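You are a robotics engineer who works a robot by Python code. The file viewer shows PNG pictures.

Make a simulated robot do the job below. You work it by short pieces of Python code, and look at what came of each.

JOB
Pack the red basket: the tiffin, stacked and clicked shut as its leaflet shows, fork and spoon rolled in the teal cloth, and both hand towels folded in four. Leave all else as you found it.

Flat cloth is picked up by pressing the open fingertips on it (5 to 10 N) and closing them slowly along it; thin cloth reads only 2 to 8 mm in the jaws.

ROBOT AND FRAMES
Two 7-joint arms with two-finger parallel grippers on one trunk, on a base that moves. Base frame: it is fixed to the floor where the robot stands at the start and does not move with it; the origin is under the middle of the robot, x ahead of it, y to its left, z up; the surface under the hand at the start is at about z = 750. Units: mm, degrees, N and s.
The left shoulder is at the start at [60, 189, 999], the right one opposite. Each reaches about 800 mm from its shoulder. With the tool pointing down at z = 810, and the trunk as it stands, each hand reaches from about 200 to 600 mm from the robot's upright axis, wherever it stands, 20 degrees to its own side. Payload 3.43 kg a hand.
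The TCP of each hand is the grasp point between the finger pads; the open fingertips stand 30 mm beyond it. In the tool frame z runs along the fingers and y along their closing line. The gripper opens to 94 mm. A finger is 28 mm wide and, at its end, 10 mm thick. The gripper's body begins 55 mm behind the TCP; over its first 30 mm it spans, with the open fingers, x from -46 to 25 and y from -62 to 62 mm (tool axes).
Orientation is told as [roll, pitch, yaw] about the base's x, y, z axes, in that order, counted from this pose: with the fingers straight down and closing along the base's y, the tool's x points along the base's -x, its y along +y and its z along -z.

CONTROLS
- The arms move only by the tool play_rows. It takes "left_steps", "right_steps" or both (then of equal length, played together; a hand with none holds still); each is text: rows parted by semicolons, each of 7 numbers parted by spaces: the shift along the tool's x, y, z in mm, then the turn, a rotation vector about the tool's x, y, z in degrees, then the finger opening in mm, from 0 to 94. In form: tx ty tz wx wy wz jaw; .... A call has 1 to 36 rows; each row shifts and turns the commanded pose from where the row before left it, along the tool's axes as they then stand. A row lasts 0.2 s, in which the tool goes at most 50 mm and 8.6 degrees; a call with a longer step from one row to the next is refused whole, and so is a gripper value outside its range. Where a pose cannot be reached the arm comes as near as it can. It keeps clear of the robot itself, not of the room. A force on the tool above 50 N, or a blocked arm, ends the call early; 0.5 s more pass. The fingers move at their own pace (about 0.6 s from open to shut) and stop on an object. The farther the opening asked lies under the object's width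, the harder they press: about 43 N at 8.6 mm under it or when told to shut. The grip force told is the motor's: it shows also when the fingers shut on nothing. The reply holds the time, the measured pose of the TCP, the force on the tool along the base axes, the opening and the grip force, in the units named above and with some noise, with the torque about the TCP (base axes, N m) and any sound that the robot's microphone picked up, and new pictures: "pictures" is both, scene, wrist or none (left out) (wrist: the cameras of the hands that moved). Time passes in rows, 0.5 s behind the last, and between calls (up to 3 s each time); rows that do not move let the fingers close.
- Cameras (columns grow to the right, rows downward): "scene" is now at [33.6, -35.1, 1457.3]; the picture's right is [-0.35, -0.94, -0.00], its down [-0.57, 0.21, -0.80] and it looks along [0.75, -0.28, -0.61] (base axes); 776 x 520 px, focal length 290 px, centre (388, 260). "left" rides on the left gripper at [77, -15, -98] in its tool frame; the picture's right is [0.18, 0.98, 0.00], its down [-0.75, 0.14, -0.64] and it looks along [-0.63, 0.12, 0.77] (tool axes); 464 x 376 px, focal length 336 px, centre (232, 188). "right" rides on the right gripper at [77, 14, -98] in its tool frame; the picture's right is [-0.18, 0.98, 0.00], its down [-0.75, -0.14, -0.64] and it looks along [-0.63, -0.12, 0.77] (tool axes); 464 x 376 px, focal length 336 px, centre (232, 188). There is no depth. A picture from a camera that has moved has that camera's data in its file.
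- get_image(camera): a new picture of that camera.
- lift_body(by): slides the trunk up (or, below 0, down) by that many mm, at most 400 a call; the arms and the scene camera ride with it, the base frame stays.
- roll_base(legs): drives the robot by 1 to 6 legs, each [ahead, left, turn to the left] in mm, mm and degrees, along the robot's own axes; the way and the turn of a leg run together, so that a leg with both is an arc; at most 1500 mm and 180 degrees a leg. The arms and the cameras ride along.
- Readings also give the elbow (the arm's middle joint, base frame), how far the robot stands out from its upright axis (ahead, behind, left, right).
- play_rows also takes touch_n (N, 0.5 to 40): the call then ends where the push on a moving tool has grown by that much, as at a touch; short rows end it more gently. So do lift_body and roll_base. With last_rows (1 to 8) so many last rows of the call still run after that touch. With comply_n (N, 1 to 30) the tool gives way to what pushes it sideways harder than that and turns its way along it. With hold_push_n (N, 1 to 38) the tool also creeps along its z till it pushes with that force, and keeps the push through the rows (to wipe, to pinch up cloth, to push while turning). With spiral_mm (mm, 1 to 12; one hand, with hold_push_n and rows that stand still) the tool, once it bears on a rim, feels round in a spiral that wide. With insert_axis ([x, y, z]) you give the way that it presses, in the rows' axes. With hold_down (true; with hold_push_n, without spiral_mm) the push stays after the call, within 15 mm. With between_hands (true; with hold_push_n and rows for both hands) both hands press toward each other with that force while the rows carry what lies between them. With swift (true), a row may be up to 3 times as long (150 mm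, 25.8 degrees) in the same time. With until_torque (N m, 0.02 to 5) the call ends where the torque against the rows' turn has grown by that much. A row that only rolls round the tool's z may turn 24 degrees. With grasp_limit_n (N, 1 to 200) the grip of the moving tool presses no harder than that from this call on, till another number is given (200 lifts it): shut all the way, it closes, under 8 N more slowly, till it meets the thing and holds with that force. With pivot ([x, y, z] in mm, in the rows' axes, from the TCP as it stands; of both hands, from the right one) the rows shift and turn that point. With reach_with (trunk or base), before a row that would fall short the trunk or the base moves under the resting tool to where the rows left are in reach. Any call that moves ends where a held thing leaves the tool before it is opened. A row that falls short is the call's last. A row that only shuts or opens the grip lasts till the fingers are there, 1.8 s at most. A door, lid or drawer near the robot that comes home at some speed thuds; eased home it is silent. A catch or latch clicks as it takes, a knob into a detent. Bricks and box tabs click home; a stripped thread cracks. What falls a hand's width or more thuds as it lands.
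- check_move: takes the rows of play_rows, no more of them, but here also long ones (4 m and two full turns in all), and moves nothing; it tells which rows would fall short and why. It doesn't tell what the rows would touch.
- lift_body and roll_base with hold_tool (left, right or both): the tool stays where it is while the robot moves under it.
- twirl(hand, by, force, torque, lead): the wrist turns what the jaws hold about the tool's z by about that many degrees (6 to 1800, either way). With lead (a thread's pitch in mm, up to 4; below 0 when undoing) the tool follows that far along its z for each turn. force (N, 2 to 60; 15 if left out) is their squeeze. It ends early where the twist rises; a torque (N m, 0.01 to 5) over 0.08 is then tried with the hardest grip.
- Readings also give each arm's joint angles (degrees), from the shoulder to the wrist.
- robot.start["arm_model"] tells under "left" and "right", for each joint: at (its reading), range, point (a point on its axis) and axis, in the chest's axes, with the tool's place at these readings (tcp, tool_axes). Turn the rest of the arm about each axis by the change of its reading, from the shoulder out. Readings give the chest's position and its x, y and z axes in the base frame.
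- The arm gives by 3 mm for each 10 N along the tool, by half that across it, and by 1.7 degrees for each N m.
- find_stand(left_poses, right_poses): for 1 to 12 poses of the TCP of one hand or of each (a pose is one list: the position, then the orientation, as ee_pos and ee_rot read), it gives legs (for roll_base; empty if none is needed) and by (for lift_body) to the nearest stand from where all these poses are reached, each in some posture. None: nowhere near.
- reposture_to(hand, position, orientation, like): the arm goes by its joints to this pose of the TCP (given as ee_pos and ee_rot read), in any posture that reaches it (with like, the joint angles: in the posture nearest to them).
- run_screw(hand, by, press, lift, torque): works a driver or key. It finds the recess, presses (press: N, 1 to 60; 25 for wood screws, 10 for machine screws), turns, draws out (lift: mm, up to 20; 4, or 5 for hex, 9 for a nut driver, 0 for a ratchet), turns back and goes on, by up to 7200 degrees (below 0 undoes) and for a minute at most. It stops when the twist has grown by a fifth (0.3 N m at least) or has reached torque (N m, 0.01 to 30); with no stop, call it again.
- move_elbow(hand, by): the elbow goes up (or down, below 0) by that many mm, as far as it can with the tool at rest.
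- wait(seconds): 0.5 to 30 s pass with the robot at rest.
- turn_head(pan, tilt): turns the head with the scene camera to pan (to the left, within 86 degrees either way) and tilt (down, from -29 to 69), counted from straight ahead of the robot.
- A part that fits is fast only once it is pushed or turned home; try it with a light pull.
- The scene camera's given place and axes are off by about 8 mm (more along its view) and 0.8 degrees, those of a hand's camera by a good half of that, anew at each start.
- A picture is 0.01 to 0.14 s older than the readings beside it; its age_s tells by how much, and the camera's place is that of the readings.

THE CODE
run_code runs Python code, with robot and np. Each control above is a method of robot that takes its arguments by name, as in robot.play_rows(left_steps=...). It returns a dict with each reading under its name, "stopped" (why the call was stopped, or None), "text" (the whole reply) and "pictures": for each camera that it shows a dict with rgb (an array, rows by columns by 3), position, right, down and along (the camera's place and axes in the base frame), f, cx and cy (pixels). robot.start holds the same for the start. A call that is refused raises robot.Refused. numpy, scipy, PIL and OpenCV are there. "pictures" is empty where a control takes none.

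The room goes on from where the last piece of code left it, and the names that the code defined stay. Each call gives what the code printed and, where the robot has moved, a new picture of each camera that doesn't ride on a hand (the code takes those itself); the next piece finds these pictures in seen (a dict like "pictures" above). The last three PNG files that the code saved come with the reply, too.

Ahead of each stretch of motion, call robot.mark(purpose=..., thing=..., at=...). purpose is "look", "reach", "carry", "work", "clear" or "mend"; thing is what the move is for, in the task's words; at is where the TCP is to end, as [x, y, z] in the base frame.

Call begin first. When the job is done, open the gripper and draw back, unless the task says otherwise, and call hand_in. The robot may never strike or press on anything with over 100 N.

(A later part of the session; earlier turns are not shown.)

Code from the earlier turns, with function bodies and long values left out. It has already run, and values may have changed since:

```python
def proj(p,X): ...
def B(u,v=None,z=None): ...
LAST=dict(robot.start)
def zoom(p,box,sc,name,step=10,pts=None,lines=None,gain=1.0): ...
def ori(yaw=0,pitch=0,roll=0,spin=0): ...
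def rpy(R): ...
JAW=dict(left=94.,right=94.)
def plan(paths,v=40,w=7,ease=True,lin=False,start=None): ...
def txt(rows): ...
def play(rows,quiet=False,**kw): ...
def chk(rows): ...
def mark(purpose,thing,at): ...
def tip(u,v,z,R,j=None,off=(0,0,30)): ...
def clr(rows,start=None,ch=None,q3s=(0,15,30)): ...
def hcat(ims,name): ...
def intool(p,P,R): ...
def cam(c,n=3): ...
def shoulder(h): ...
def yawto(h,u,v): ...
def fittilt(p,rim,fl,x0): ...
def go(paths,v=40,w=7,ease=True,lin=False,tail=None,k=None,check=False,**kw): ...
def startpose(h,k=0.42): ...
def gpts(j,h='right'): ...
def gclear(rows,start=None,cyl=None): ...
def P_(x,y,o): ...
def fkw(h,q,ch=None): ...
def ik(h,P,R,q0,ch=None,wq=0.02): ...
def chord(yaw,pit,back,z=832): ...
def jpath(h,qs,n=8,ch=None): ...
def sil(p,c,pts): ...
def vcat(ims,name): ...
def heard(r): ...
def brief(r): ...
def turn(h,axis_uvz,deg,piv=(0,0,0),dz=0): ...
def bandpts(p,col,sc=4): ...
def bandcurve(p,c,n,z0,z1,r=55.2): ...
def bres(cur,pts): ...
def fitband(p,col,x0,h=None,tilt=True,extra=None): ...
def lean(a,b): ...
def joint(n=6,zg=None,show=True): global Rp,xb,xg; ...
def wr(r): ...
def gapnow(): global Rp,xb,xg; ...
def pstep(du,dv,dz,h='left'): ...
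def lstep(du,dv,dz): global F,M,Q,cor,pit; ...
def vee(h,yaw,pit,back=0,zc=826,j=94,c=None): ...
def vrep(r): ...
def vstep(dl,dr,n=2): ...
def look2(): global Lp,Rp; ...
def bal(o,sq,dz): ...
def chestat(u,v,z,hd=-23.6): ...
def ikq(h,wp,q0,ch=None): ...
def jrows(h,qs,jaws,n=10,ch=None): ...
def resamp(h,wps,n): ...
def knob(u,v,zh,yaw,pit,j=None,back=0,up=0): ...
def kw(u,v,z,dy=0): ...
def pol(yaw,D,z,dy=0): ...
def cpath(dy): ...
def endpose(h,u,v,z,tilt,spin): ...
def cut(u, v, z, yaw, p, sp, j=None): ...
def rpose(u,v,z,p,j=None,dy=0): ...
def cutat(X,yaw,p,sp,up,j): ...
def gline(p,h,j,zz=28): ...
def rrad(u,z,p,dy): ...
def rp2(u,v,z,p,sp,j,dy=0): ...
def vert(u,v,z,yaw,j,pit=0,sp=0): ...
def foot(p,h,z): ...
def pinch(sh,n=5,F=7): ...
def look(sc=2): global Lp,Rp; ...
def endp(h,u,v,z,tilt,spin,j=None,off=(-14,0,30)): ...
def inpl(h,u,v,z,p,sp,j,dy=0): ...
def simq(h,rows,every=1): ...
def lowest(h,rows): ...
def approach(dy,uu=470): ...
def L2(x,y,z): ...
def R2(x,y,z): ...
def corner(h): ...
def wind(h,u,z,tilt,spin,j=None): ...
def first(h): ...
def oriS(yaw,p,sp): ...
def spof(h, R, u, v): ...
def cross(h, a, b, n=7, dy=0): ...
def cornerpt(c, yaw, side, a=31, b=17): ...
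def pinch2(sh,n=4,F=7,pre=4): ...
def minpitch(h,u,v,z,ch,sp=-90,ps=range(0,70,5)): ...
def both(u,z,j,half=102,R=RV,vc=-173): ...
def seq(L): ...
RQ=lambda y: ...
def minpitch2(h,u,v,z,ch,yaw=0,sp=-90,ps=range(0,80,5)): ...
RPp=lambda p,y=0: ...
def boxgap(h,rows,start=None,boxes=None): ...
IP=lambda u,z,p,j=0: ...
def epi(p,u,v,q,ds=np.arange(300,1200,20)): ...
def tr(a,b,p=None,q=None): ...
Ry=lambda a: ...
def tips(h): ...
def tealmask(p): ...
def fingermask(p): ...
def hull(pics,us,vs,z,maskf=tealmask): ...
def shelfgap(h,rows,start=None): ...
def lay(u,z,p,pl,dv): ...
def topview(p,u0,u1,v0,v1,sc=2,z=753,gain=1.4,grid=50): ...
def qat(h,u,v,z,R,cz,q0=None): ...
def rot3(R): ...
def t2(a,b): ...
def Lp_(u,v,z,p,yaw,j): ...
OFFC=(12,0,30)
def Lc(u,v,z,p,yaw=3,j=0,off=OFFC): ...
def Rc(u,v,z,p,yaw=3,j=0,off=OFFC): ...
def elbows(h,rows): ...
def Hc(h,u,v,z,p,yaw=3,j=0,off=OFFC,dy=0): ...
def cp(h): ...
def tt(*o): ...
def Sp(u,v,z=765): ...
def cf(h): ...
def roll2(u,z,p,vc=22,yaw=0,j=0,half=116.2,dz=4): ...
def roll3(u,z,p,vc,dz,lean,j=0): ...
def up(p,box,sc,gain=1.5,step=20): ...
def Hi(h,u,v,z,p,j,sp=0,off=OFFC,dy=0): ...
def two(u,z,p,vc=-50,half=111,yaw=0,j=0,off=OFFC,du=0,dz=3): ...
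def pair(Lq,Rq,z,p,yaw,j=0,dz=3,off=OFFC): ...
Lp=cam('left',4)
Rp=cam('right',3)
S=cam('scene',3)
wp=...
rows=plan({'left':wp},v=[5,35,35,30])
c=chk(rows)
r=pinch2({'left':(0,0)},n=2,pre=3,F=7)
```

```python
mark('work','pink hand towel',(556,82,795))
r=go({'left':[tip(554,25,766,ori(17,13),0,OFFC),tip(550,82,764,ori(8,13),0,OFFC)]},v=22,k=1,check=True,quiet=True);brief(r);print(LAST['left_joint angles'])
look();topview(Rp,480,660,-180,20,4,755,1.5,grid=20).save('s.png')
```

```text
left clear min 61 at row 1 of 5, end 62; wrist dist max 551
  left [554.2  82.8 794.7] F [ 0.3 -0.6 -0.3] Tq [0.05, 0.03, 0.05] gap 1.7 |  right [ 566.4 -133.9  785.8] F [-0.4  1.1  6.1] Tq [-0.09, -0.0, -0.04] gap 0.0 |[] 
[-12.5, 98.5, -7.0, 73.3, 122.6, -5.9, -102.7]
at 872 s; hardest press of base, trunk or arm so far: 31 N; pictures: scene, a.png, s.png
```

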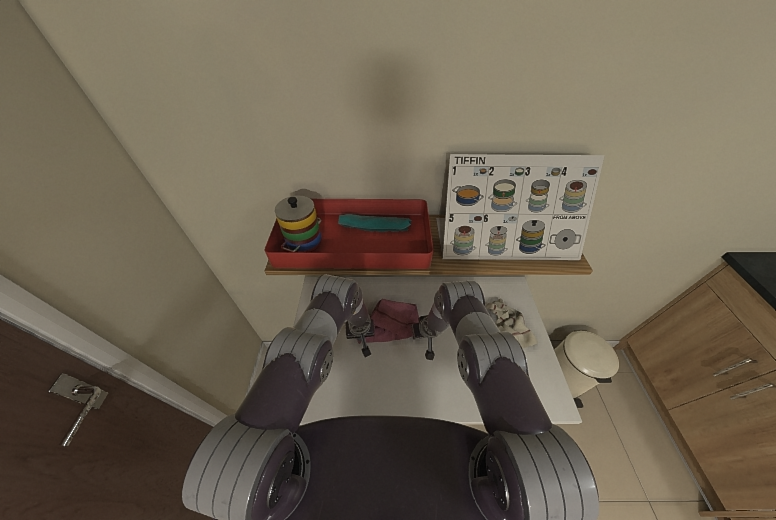

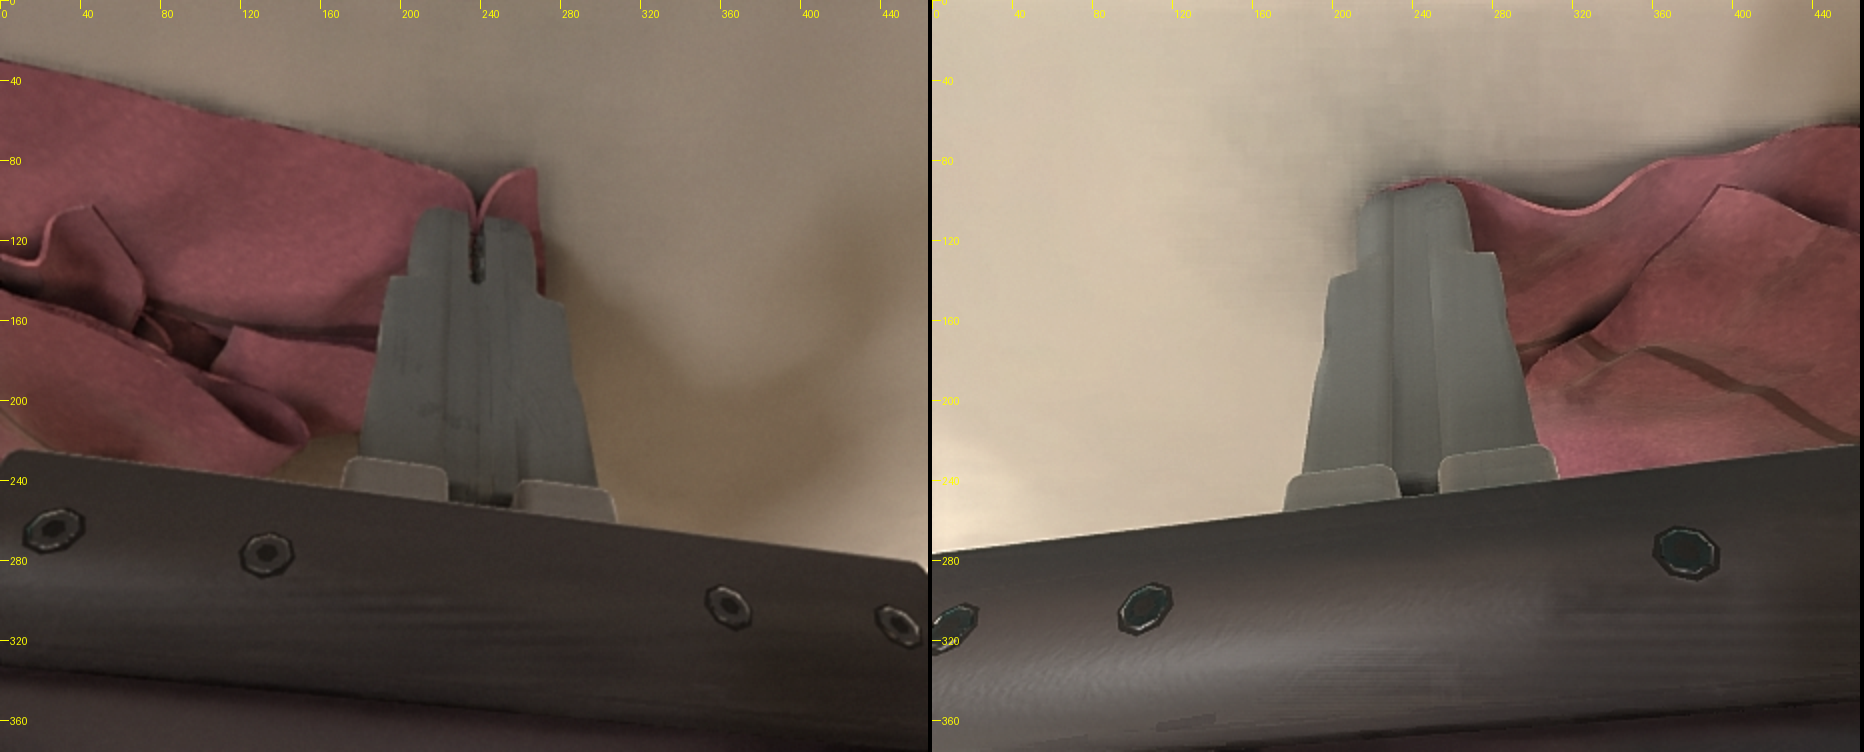

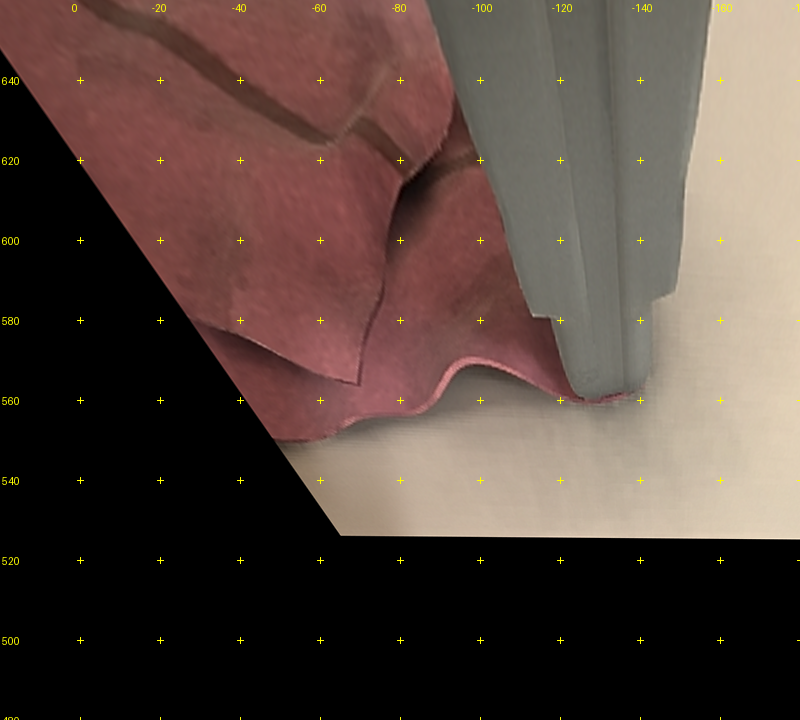

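```python
r=go({'left':[tip(549,94,764,ori(7,13),0,OFFC)]},v=6,quiet=True,touch_n=2);brief(r);print(cp('left'))
mark('reach','pink hand towel',(575,-120,790))
r=go({'right':[tip(564,-131,763,ori(11,20,2),10,OFFC),tip(568,-122,764,ori(8,19),22,OFFC),tip(569,-120,759,ori(8,19),22,OFFC)]},v=6,k=1,quiet=True);brief(r)
look();topview(Rp,480,660,-180,20,4,755,1.5,grid=20).save('s.png')
```

```text
left [554.4  95.  796.6] F [ 0.6 -0.3 -0.2] Tq [0.01, 0.08, 0.04] gap 1.7 |  right [ 566.4 -133.9  785.8] F [-0.5  1.1  6.2] Tq [-0.08, -0.0, -0.04] gap 0.0 |[] 
[549.4  94.3 764.7]
  left [555.3  94.4 796. ] F [ 0.2 -0.7 -0.1] Tq [0.07, 0.04, 0.05] gap 1.7 |  right [ 568.2 -119.5  792. ] F [-0.4  0.5  0.2] Tq [-0.07, -0.04, -0.03] gap 21.8 |[]
at 875 s; hardest press of base, trunk or arm so far: 31 N; pictures: scene, a.png, s.png
```

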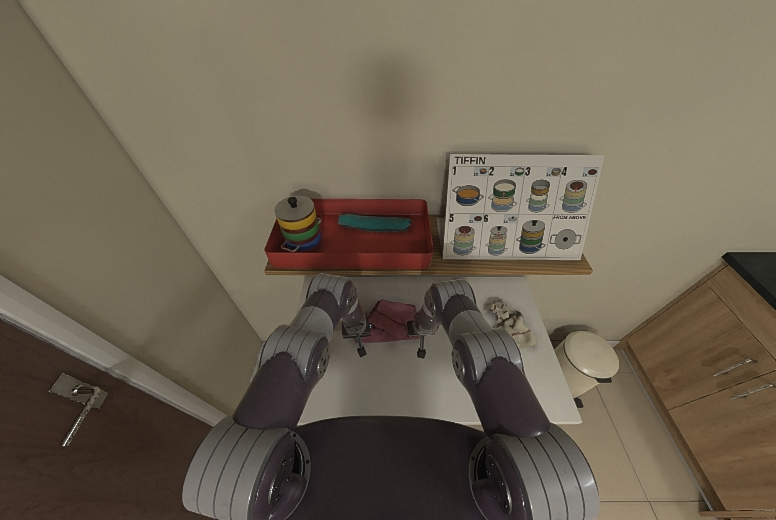

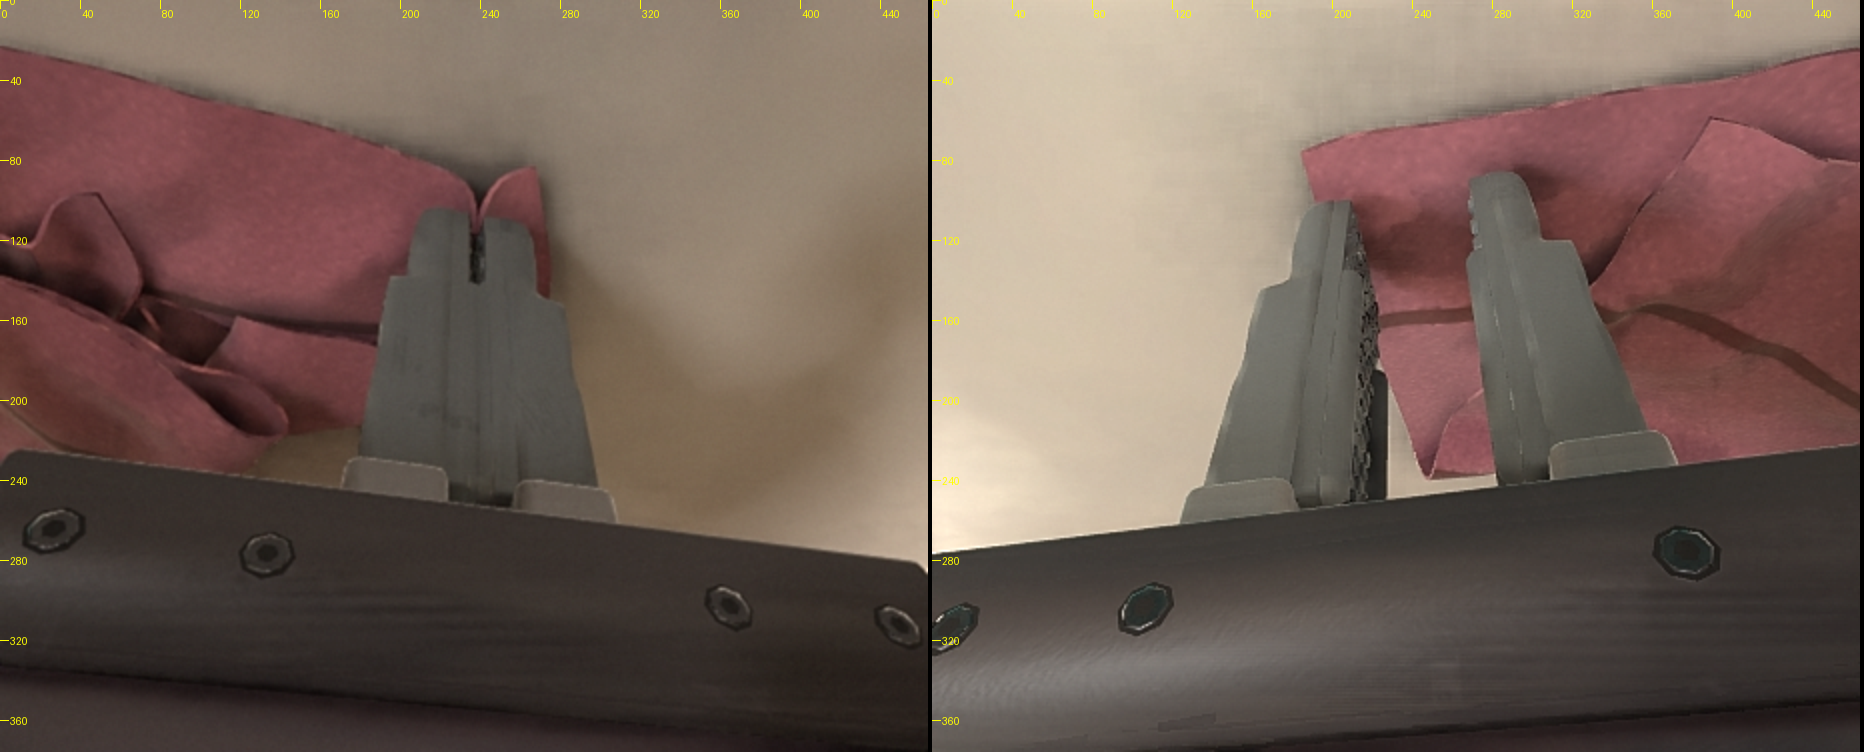

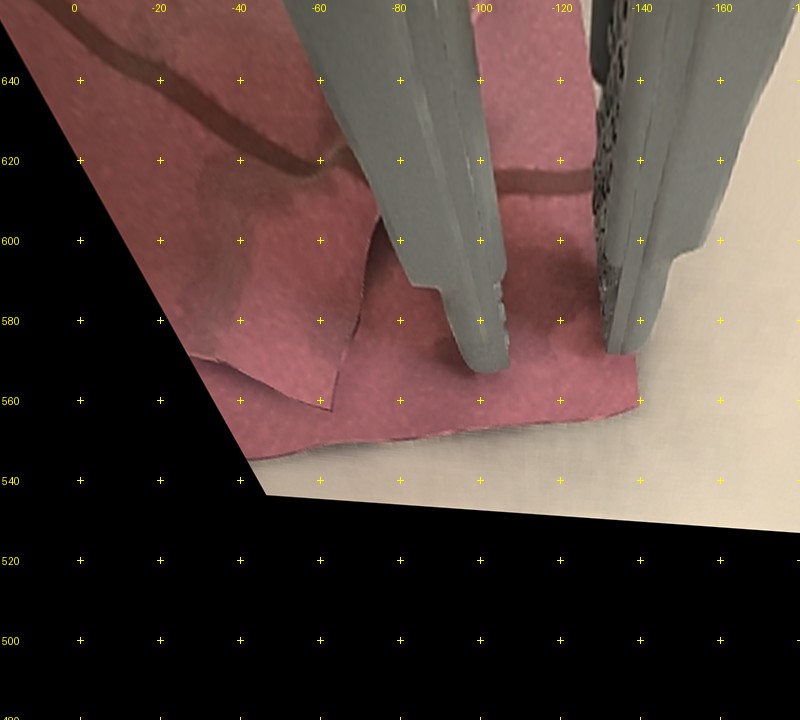

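```python
mark('work','pink hand towel',(566,-108,787))
r=go({'right':[tip(565,-117,756.5,ori(8,19),22,OFFC)]},v=6,quiet=True)
r=pinch2({'right':(0,0.8)},n=2,pre=3,F=7);brief(r);print(cp('left'),cp('right'))
look()
```

```text
left [554.7  94.5 796.3] F [ 0.2 -1.2 -0. ] Tq [0.06, 0.04, 0.06] gap 1.7 |  right [ 570.3 -109.3  786. ] F [-0.5 -0.5  5.7] Tq [-0.1, -0.02, -0.02] gap 1.7 |[] 
[549.8  93.8 764.4] [ 568.7 -109.6  753.7]
at 877 s; hardest press of base, trunk or arm so far: 31 N; pictures: scene, a.png
```

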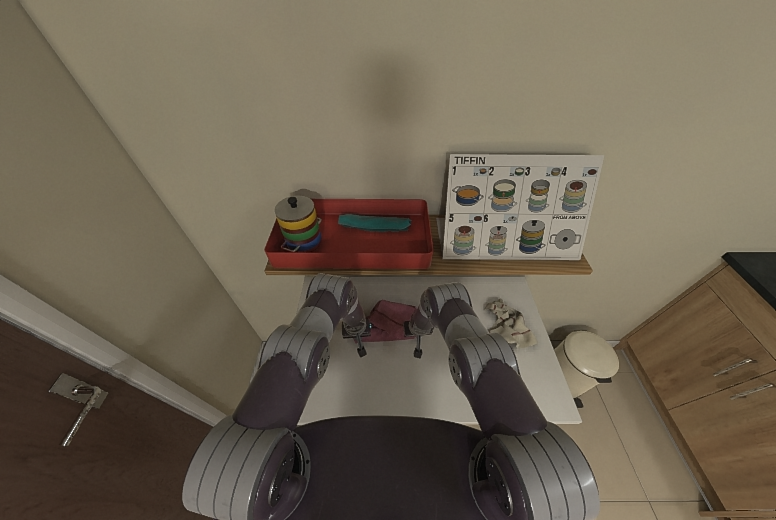

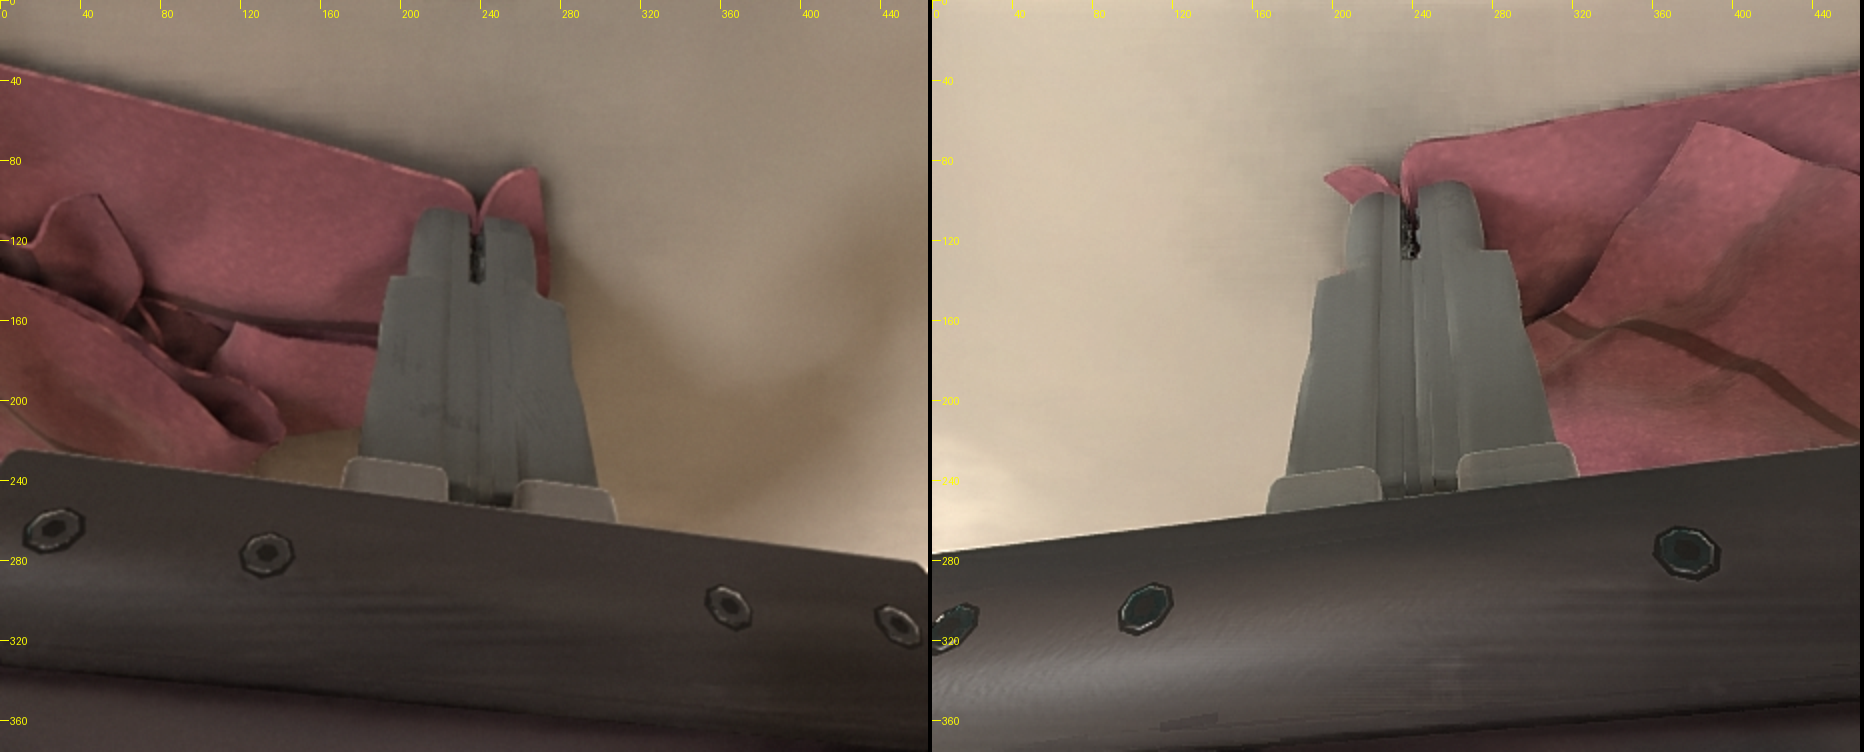

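```python
HALF=101.5
def two2(u,z,p,vc=-15,half=None,psi=0,j=0,dz=3,dyl=0,dyr=0):
    half=half or HALF;e=np.array([-np.sin(np.radians(psi)),np.cos(np.radians(psi))])*half
    return {'left':Hc('left',u+e[0],vc+e[1],z+dz,p,psi,j,OFFC,dyl),'right':Hc('right',u-e[0],vc-e[1],z,p,psi,j,OFFC,dyr)}
L=[two2(535,800,12,-8,psi=5,dyl=20),two2(480,900,8,-10,psi=4,dyl=25),two2(420,1010,6,-13,psi=2,dyl=10),two2(385,1100,6,-15)]
st={h:startpose(h) for h in('left','right')}
rows=plan(seq(L),v=35,start=st)
clr(rows,start=st)
for h in rows: shelfgap(h,rows[h]);simq(h,rows[h]);elbows(h,rows[h])
chk(rows)
```

```text
left clear min 63 at row 0 of 13, end 174; wrist dist max 510
right clear min 54 at row 1 of 13, end 174; wrist dist max 523
left gap to shelf [56, 61, 70, 71, 82, 86, 96, 108, 120, 133, 150, 164, 169]
left [[110, -4, -93], [106, -5, -89], [104, -4, -88], [104, -4, -88], [105, -4, -88], [106, -4, -89], [106, -3, -89], [107, -2, -90], [109, -2, -92], [144, -2, -128], [164, -4, -148, 2.1], [164, -8, -147, 6.2], [164, -10, -147, 8.5]] [-17, 31, -12, 144, 164, -10, -147]
left elbow,wrist [[407, 107, 1262, 503, 88, 1008], [391, 103, 1350, 470, 85, 1089], [367, 103, 1440, 434, 87, 1177], [330, 108, 1526, 397, 91, 1263], [260, 118, 1585, 366, 85, 1336]] [260, 118, 1585, 366, 85, 1336]
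right gap to shelf [61, 45, 54, 55, 67, 74, 85, 98, 112, 127, 146, 163, 170]
right [[29, -2, -23], [3, 1, 5], [4, 1, 4], [3, 0, 6], [0, 0, 9], [-2, 0, 13], [-3, -1, 15], [-4, 0, 16], [2, 1, 12], [1, 3, 13], [1, 6, 15], [1, 10, 16], [0, 12, 17]] [-18, 30, -8, 140, 0, 12, 17]
right elbow,wrist [[406, -141, 1250, 505, -118, 997], [408, -137, 1351, 486, -118, 1090], [382, -136, 1441, 446, -119, 1176], [329, -143, 1524, 404, -122, 1262], [261, -159, 1583, 373, -124, 1337]] [261, -159, 1583, 373, -124, 1337]
13 rows: left hand would fall short: row 11, 12, 13 (row 11: joint 5 at its end (1 is at the shoulder); short by 17.0 mm and 1.0 degrees; another posture of the arm reaches the last pose; with reach_with the robot looks for a place from which the rows are in reach)
right hand would fall short: row 10, 11, 12 (row 10: joint 5 at its end (1 is at the shoulder); short by 21.0 mm and 1.0 degrees; another posture of the arm reaches the last pose; with reach_with the robot looks for a place from which the rows are in reach)
at 877 s; hardest press of base, trunk or arm so far: 31 N; pictures: scene
```

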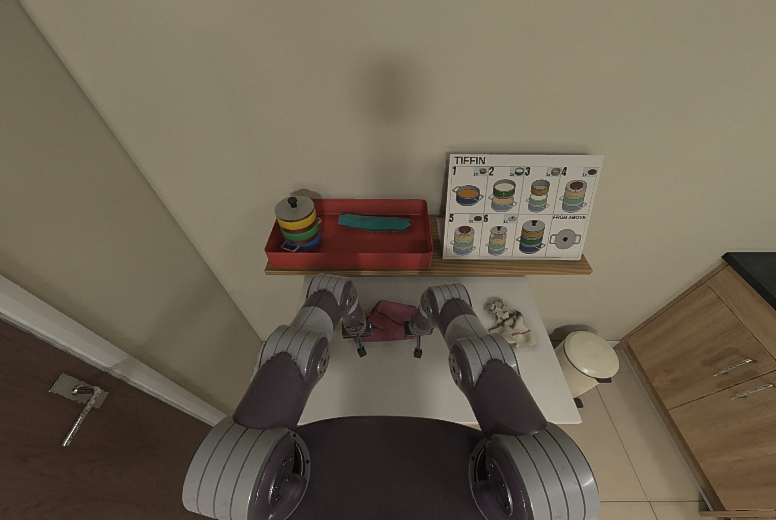

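```python
print(LAST['left_joint angles'],LAST['right_joint angles'],LAST['chest position'])
def tryL(L,v=35,show=True):
    rows=plan(seq(L),v=v,start=st)
    c=robot.check_move(**{h+'_steps':txt(x[:36]) for h,x in rows.items()})
    print(len(rows['left']),c['text'][:330].replace('\n',' // '))
    if show:
        for h in rows: simq(h,rows[h])
    return rows
for pp in [(4,0,0,0),(2,-4,-2,0),(4,0,0,4),(2,-5,-6,-3)]:
    L=[two2(525,800,pp[0],-8,psi=5,dyl=40),two2(480,900,pp[1],-10,psi=4),two2(420,1010,pp[2],-13,psi=2),two2(385,1100,pp[3],-15)]
    print(pp);rows=tryL(L)
```

```text
[-10.6, 96.1, -3.0, 72.4, 115.8, -4.2, -98.5] [-13.0, 99.3, -3.0, 68.3, 25.5, -4.0, -20.8] [28.3, -36.4, 1310.2]
(4, 0, 0, 0)
13 left hand would fall short: row 3, 4, 5, 6, 12, 13 (row 3: joint 5 at its end (1 is at the shoulder); short by 7.0 mm and 1.0 degrees; another posture of the arm reaches the last pose; with reach_with the robot looks for a place from which the rows are in reach) // right hand would fall short: row 2, 3 (row 2: joint 5 at its end (1
left [[137, -5, -120], [159, -9, -143], [164, -11, -148, 1.8], [164, -9, -148, 3.3], [164, -9, -148, 5.4], [164, -8, -148, 7.7], [164, -8, -148, 7.0], [164, -7, -148, 6.8], [164, -8, -148, 7.2], [164, -9, -147, 8.6], [164, -12, -147, 10.9], [164, -16, -147, 14.0], [164, -18, -146, 15.9]] [-18, 33, -12, 140, 164, -18, -146]
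right [[76, -1, -70, 1.1], [-4, 9, 11], [0, 15, 8], [0, 14, 9], [0, 14, 9], [0, 14, 10], [0, 13, 11], [0, 12, 12], [0, 12, 13], [0, 13, 14], [0, 16, 16], [0, 19, 17], [0, 21, 17]] [-18, 35, -14, 138, 0, 21, 17]
(2, -4, -2, 0)
14 left hand would fall short: row 3, 4, 6 (row 3: joint 5 at its end (1 is at the shoulder); short by 20.0 mm and 4.0 degrees; another posture of the arm reaches the last pose; with reach_with the robot looks for a place from which the rows are in reach) // right hand would fall short: row 2, 3 (row 2: joint 5 at its end (1 is at the
left [[141, -5, -124], [164, -9, -148], [164, -12, -148, 6.2], [164, -13, -148, 8.2], [164, -13, -148, 9.9], [164, -14, -148, 12.2], [164, -14, -148, 12.7], [164, -12, -147, 11.4], [164, -11, -147, 10.6], [164, -11, -147, 10.4], [164, -12, -147, 11.0], [164, -14, -147, 12.4], [164, -16, -146, 14.5], [164, -18, -146, 15.9]] [-18, 33, -12, 140, 164, -18, -146]
right [[82, -1, -76, 1.2], [164, -8, -157, 4.3], [164, -14, -155, 12.6], [164, -15, -154, 14.1], [164, -16, -154, 14.7], [164, -17, -153, 15.8], [164, -16, -152, 15.6], [164, -15, -151, 14.0], [164, -14, -150, 12.8], [164, -13, -149, 12.2], [164, -13, -148, 12.4], [164, -15, -146, 13.4], [164, -17, -145, 15.1], [164, -18, -144, 16.2]] [-21, 34, -12, 139, 164, -18, -144]
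(4, 0, 0, 4)
13 left hand would fall short: row 3, 4, 5, 6 (row 3: joint 5 at its end (1 is at the shoulder); short by 9.0 mm and 1.0 degrees; another posture of the arm reaches the last pose; with reach_with the robot looks for a place from which the rows are in reach) // right hand would fall short: row 2, 3 (row 2: joint 5 at its end (1 is at t
left [[137, -5, -120], [159, -9, -143], [164, -11, -148, 1.8], [164, -9, -148, 3.3], [164, -9, -148, 5.4], [164, -8, -148, 7.7], [164, -8, -148, 7.0], [164, -8, -148, 6.8], [164, -8, -148, 7.2], [164, -9, -147, 7.9], [164, -10, -147, 8.5], [164, -11, -147, 9.9], [164, -13, -147, 10.9]] [-17, 32, -12, 143, 164, -13, -147]
right [[76, -1, -71, 1.1], [164, -8, -157, 4.6], [164, -12, -155, 10.7], [164, -11, -154, 10.2], [164, -11, -153, 10.3], [164, -11, -153, 10.7], [164, -10, -152, 9.7], [164, -10, -151, 9.1], [164, -10, -149, 9.1], [164, -10, -148, 9.4], [164, -10, -147, 9.5], [164, -12, -145, 10.5], [164, -13, -144, 11.3]] [-20, 32, -12, 142, 164, -13, -144]
(2, -5, -6, -3)
13 left hand would fall short: row 3, 4, 5, 6 (row 3: joint 5 at its end (1 is at the shoulder); short by 19.0 mm and 4.0 degrees; another posture of the arm reaches the last pose; with reach_with the robot looks for a place from which the rows are in reach) // right hand would fall short: row 2, 3 (row 2: joint 5 at its end (1 is at 
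left [[142, -5, -125], [164, -9, -148, 1.1], [164, -13, -148, 7.2], [164, -13, -148, 9.1], [164, -14, -148, 11.6], [164, -16, -147, 14.7], [164, -15, -147, 14.5], [164, -15, -147, 14.4], [164, -16, -147, 15.1], [164, -17, -147, 16.1], [164, -18, -146, 16.9], [164, -20, -146, 18.5], [164, -22, -146, 19.6]] [-19, 35, -12, 137, 164, -22, -146]
right [[90, -1, -85, 1.4], [164, -9, -157, 5.2], [164, -15, -155, 13.9], [164, -16, -154, 14.7], [164, -17, -153, 16.0], [164, -19, -152, 17.9], [164, -18, -151, 17.2], [164, -18, -150, 16.8], [164, -18, -149, 17.0], [164, -18, -148, 17.6], [164, -19, -146, 17.9], [164, -21, -145, 19.1], [164, -22, -144, 20.0]] [-21, 35, -12, 137, 164, -22, -144]
at 877 s; hardest press of base, trunk or arm so far: 31 N; pictures: scene
```

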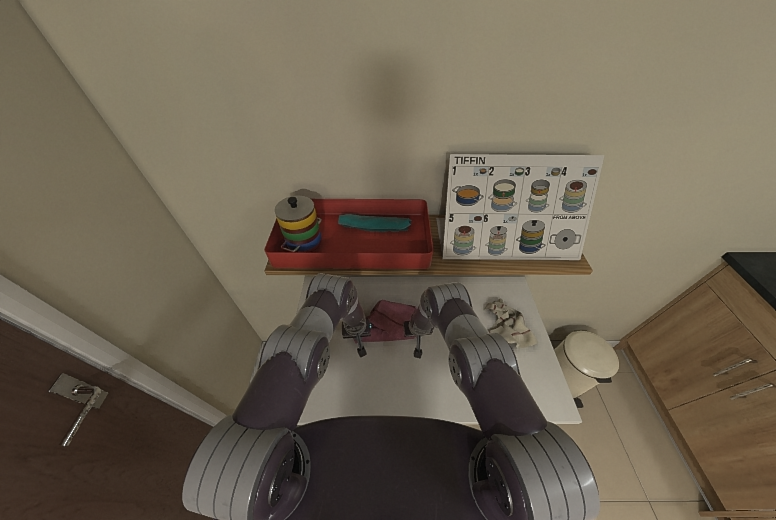

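```python
for pp in [(20,20,18,16),(20,18,10,6),(20,10,4,4)]:
    L=[two2(535,800,pp[0],-8,psi=5),two2(490,900,pp[1],-10,psi=4),two2(435,1010,pp[2],-13,psi=2),two2(400,1100,pp[3],-15)]
    print(pp);rows=tryL(L)
    for h in rows: elbows(h,rows[h])
```

```text
(20, 20, 18, 16)
13 every row is in reach
left [[110, -3, -93], [108, 0, -93], [108, 0, -94], [108, 0, -94], [108, 0, -94], [108, 0, -94], [108, 0, -94], [108, 0, -93], [108, 0, -93], [108, 0, -93], [108, 0, -93], [108, 0, -93], [108, 0, -93]] [-14, 13, 18, 133, 108, 0, -93]
right [[10, -7, -5], [1, -12, 7], [0, -15, 8], [0, -17, 9], [0, -19, 10], [0, -20, 10], [0, -20, 11], [0, -19, 12], [-1, -17, 13], [-1, -14, 15], [-1, -10, 16], [-2, -5, 18], [-6, -2, 22]] [-17, 24, 1, 141, -6, -2, 22]
left elbow,wrist [[388, 114, 1256, 493, 95, 1005], [312, 130, 1321, 435, 108, 1079], [280, 131, 1412, 400, 107, 1168], [256, 131, 1503, 368, 105, 1256], [245, 130, 1583, 349, 103, 1332]] [245, 130, 1583, 349, 103, 1332]
right elbow,wrist [[405, -141, 1250, 496, -120, 994], [405, -139, 1348, 452, -128, 1079], [379, -139, 1438, 412, -131, 1167], [325, -148, 1523, 374, -134, 1255], [254, -164, 1586, 349, -136, 1331]] [254, -164, 1586, 349, -136, 1331]
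(20, 18, 10, 6)
12 left hand would fall short: row 10 (row 10: the arm can't take that pose from this posture; short by 19.0 mm and 1.0 degrees; another posture of the arm reaches the last pose; with reach_with the robot looks for a place from which the rows are in reach)
left [[110, -3, -93], [109, 0, -94], [109, 0, -94], [109, 0, -94], [109, 0, -94], [109, 0, -94], [109, 0, -94], [109, 0, -94], [109, 0, -94], [164, -3, -149, 2.2], [164, -8, -148, 7.1], [164, -12, -148, 9.9]] [-17, 33, -12, 141, 164, -12, -148]
right [[10, -7, -4], [0, -12, 7], [0, -15, 9], [0, -16, 9], [0, -16, 10], [0, -14, 11], [0, -10, 12], [0, -6, 13], [-4, -1, 18], [1, 5, 14], [0, 11, 16], [0, 14, 16]] [-17, 28, -3, 134, 0, 14, 16]
left elbow,wrist [[386, 115, 1256, 492, 95, 1006], [318, 128, 1334, 436, 107, 1089], [316, 123, 1443, 412, 102, 1189], [311, 115, 1547, 394, 94, 1288]] [266, 118, 1581, 380, 84, 1336]
right elbow,wrist [[405, -141, 1251, 495, -121, 995], [404, -139, 1358, 452, -127, 1090], [372, -140, 1456, 423, -127, 1189], [309, -150, 1544, 399, -125, 1287]] [267, -160, 1579, 388, -124, 1337]
(20, 10, 4, 4)
12 left hand would fall short: row 8 (row 8: the arm can't take that pose from this posture; short by 27.0 mm and 2.0 degrees; another posture of the arm reaches the last pose; with reach_with the robot looks for a place from which the rows are in reach)
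left [[110, -3, -93], [109, 0, -94], [108, 0, -94], [109, 0, -94], [109, 0, -94], [109, 0, -94], [109, 0, -94], [164, -3, -149, 2.2], [164, -6, -148, 5.2], [164, -9, -148, 7.5], [164, -12, -148, 10.5], [164, -14, -147, 12.3]] [-17, 33, -12, 140, 164, -14, -147]
right [[10, -7, -4], [0, -12, 7], [0, -10, 8], [0, -7, 9], [-1, -2, 11], [0, 0, 11], [0, 3, 12], [0, 6, 13], [0, 9, 13], [0, 12, 15], [0, 15, 16], [0, 18, 16]] [-17, 28, -1, 131, 0, 18, 16]
left elbow,wrist [[386, 115, 1256, 492, 95, 1006], [359, 121, 1349, 455, 103, 1095], [375, 110, 1459, 440, 96, 1195], [313, 110, 1544, 406, 85, 1289]] [269, 116, 1579, 386, 79, 1336]
right elbow,wrist [[405, -141, 1251, 495, -121, 995], [405, -138, 1359, 471, -123, 1095], [374, -139, 1455, 450, -119, 1194], [312, -149, 1540, 415, -120, 1289]] [269, -159, 1576, 395, -121, 1338]
at 877 s; hardest press of base, trunk or arm so far: 31 N; pictures: scene
```

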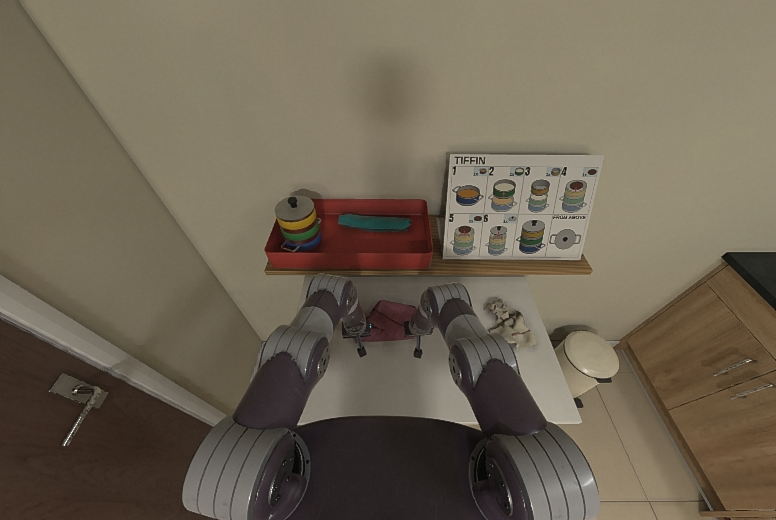

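```python
L=[two2(535,800,20,-8,psi=5,dyl=22),two2(490,900,22,-10,psi=4,dyl=12),two2(435,1010,16,-13,psi=2,dyl=0),two2(395,1105,7,-15)]
rows=tryL(L)
for h in rows: elbows(h,rows[h]);shelfgap(h,rows[h])
```

```text
13 every row is in reach
left [[105, -5, -88], [96, -8, -79], [93, -8, -76], [92, -7, -74], [91, -6, -74], [91, -5, -74], [92, -3, -75], [92, -2, -76], [92, 0, -77], [92, 0, -77], [91, 0, -77], [164, -7, -148, 5.4], [164, -11, -148, 9.0]] [-17, 31, -12, 143, 164, -11, -148]
right [[10, -7, -5], [1, -12, 7], [0, -16, 9], [0, -19, 9], [0, -22, 10], [0, -23, 10], [0, -21, 11], [0, -18, 12], [-1, -14, 13], [-1, -8, 15], [0, 0, 15], [0, 9, 16], [0, 13, 16]] [-17, 25, 0, 135, 0, 13, 16]
left elbow,wrist [[389, 107, 1256, 493, 85, 1005], [309, 115, 1320, 430, 84, 1078], [276, 125, 1412, 396, 96, 1169], [282, 125, 1516, 379, 102, 1262], [258, 120, 1586, 372, 85, 1341]] [258, 120, 1586, 372, 85, 1341]
left gap to shelf [67, 93, 100, 108, 107, 107, 107, 113, 124, 135, 149, 157, 161]
right elbow,wrist [[405, -141, 1250, 496, -120, 994], [405, -139, 1348, 447, -129, 1079], [379, -139, 1439, 409, -132, 1168], [323, -148, 1527, 385, -131, 1262], [258, -162, 1584, 379, -125, 1342]] [258, -162, 1584, 379, -125, 1342]
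right gap to shelf [71, 79, 85, 91, 93, 95, 97, 103, 115, 128, 145, 156, 162]
at 877 s; hardest press of base, trunk or arm so far: 31 N; pictures: scene
```

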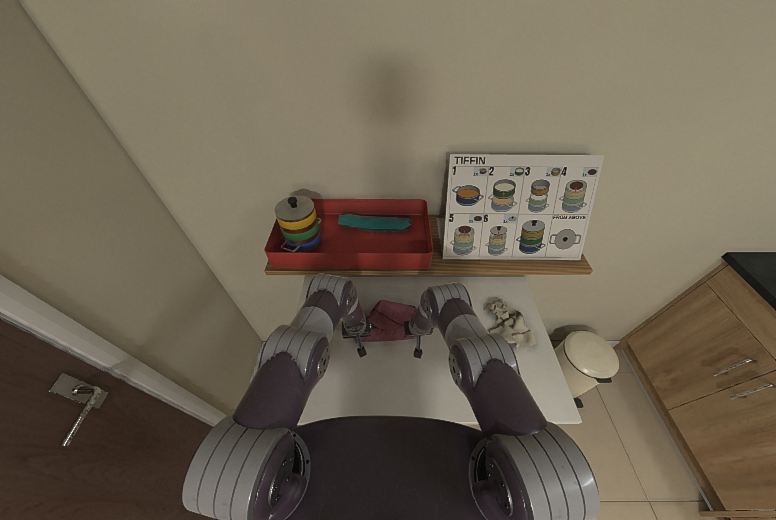

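```python
mark('work','pink hand towel',(400,-15,1135))
r=play(rows,quiet=True);brief(r);print(LAST['left_joint angles'],LAST['right_joint angles'],LAST['chest position']);print(cp('left'),cp('right'))
look();S=cam('scene',3);zoom(S,(290,280,490,430),5,'s.png',step=20,gain=1.6)
```

```text
left [ 403.7   88.5 1139.8] F [ 0.6 -0.2 -0.3] Tq [-0.01, 0.09, 0.04] gap 1.7 |  right [ 401.4 -117.3 1135.6] F [-0.   0.5 -0.3] Tq [-0.09, -0.01, 0.03] gap 1.7 |[] 
[-14.4, 25.9, -2.8, 136.9, -0.7, 13.1, 15.4] [-17.3, 20.2, 9.5, 129.7, 0.6, 13.6, 16.5] [27.6, -36.0, 1310.8]
[ 395.3   87.7 1108.6] [ 393.  -116.1 1104.4]
at 884 s; hardest press of base, trunk or arm so far: 31 N; pictures: scene, a.png, s.png
```

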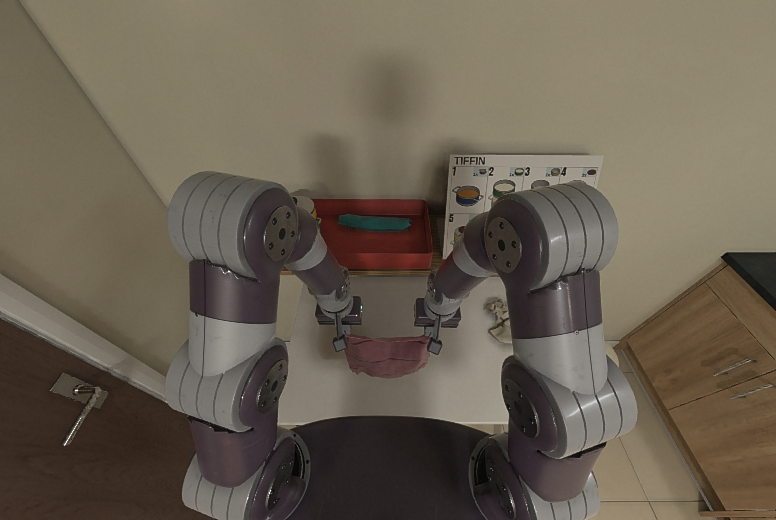

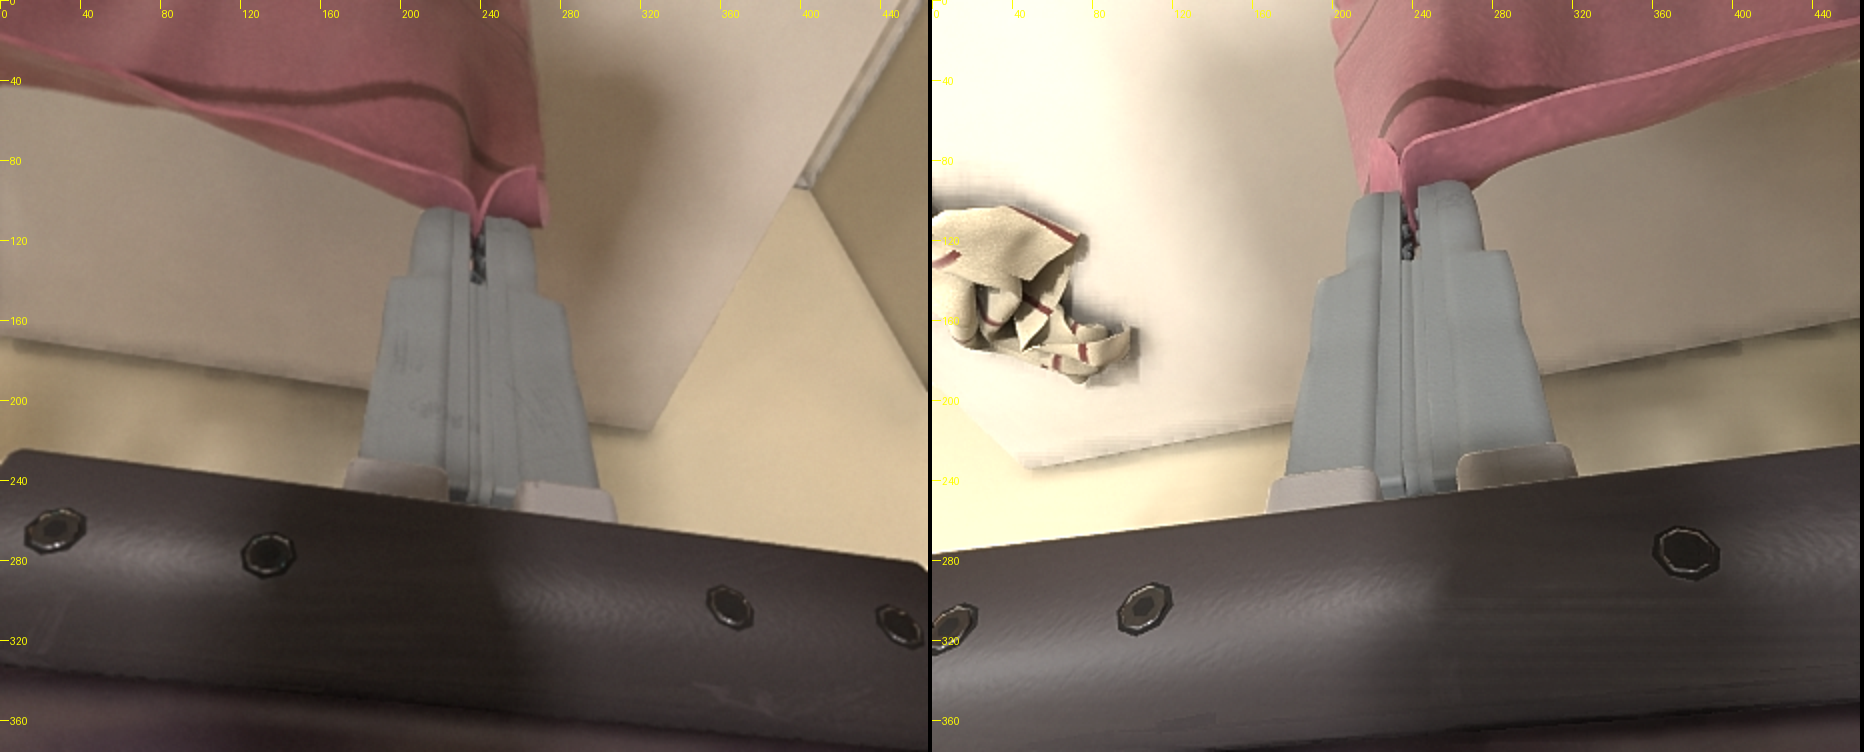

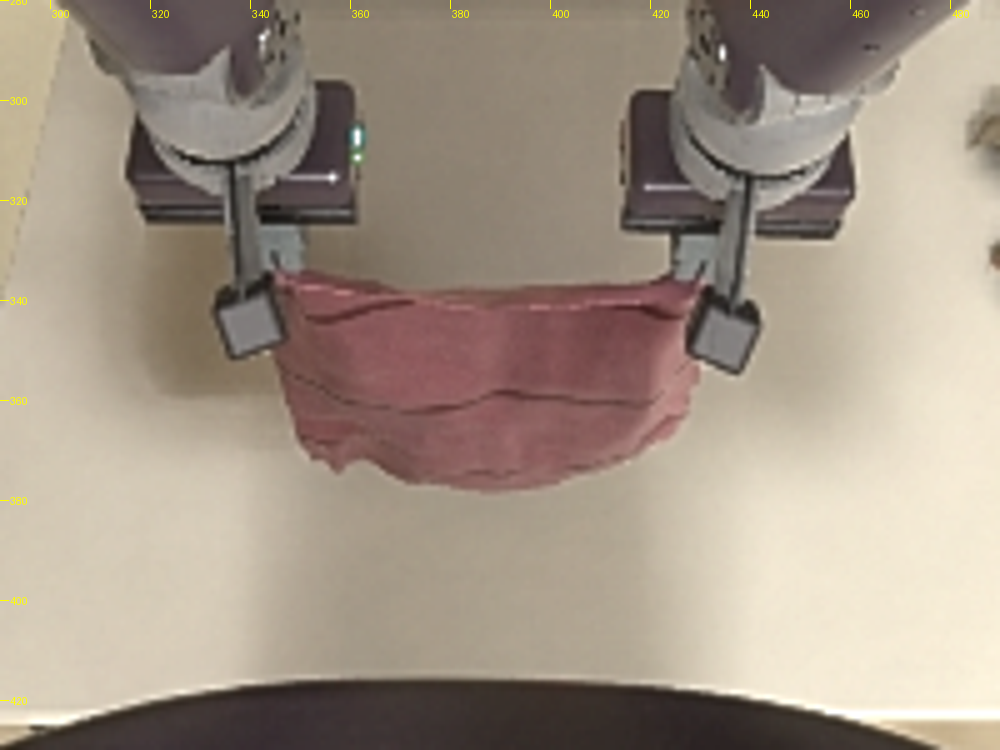

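```python
S=cam('scene',10)
zoom(S,(335,325,440,390),14,'s.png',step=10,gain=1.8)
for u_ in (380,400,420):
    print(u_,[np.round(proj(S,B(u_,-15,z)),0).tolist() for z in (1105,1050,975,900,825,753)])
```

```text
380 [[388.0, 339.0], [388.0, 349.0], [388.0, 360.0], [388.0, 370.0], [388.0, 379.0], [388.0, 387.0]]
400 [[388.0, 332.0], [388.0, 341.0], [388.0, 353.0], [388.0, 364.0], [388.0, 373.0], [388.0, 381.0]]
420 [[388.0, 324.0], [388.0, 334.0], [388.0, 347.0], [388.0, 357.0], [388.0, 367.0], [388.0, 375.0]]
at 884 s; hardest press of base, trunk or arm so far: 31 N; pictures: s.png
```

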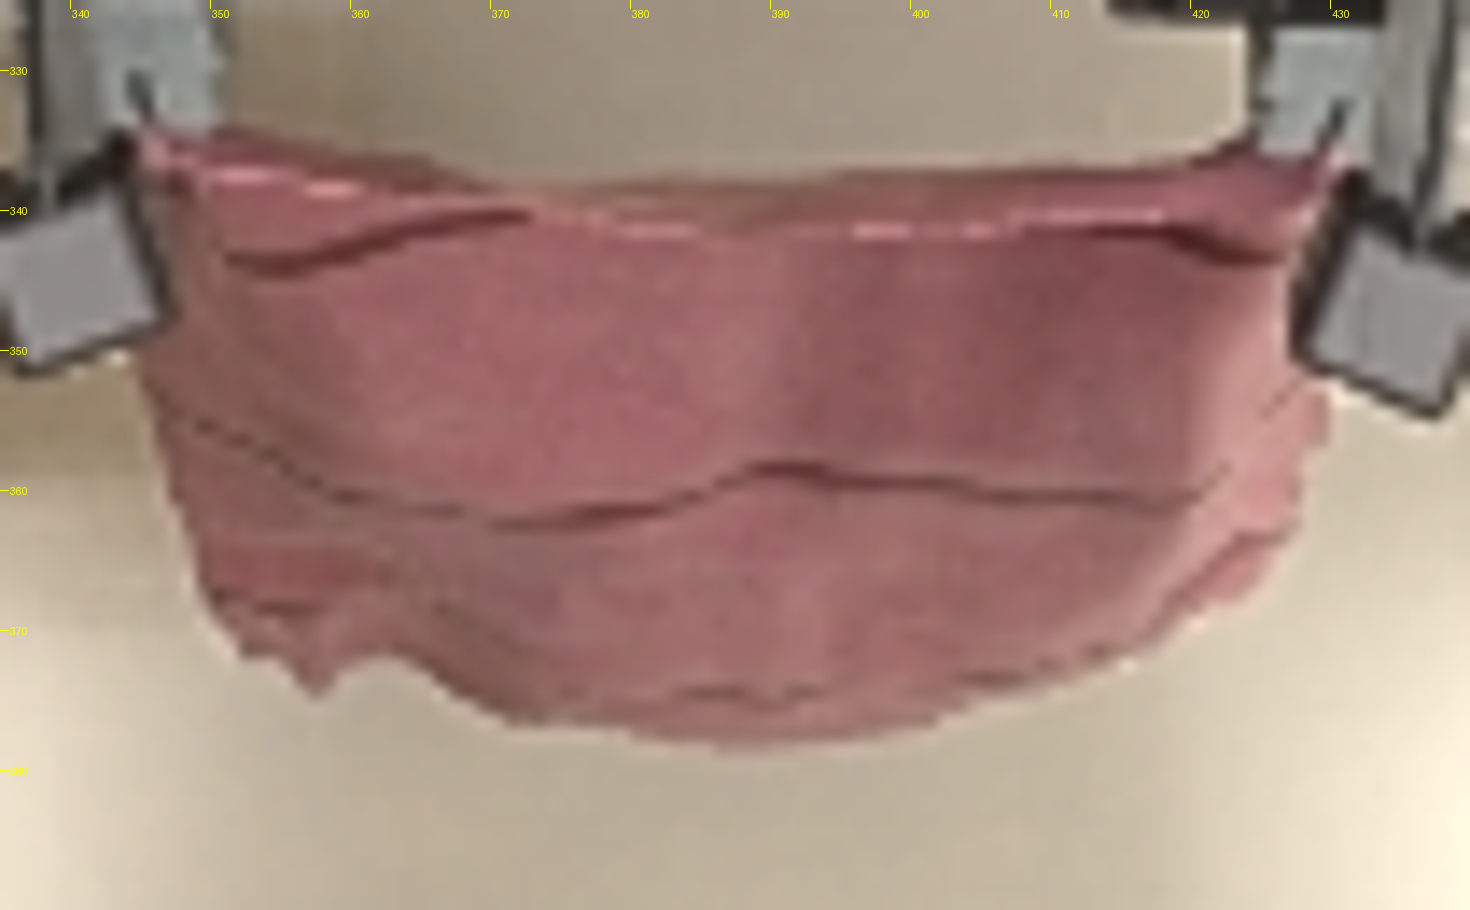

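```python
st={h:startpose(h) for h in('left','right')}
L=[two2(360,1090,2,-15),two2(335,1062,-3,-15)]
rows=tryL(L,v=22,show=False)
for h in rows: elbows(h,rows[h])
mark('work','pink hand towel',(345,-15,1092))
r=play(rows,quiet=True);brief(r);print(LAST['left_joint angles'],LAST['right_joint angles'])
look();S=cam('scene',6);zoom(S,(330,330,450,420),10,'s.png',step=10,gain=1.7)
```

```text
5 every row is in reach
left elbow,wrist [[259, 124, 1585, 375, 93, 1341], [280, 110, 1568, 359, 84, 1308]] [288, 106, 1561, 359, 83, 1299]
right elbow,wrist [[256, -161, 1580, 374, -124, 1337], [275, -145, 1562, 359, -114, 1305]] [281, -141, 1556, 358, -112, 1296]
  left [ 349.1   85.3 1093.9] F [ 0.5 -0.2 -0.2] Tq [-0.0, 0.09, 0.02] gap 1.7 |  right [ 348.4 -116.  1091.8] F [-0.1  0.4 -0.2] Tq [-0.05, -0.0, 0.04] gap 1.7 |[] 
[-17.6, 30.5, 1.8, 138.2, 2.3, 12.7, 15.5] [-21.2, 24.7, 13.3, 130.8, -1.2, 14.1, 21.9]
at 888 s; hardest press of base, trunk or arm so far: 31 N; pictures: scene, a.png, s.png
```

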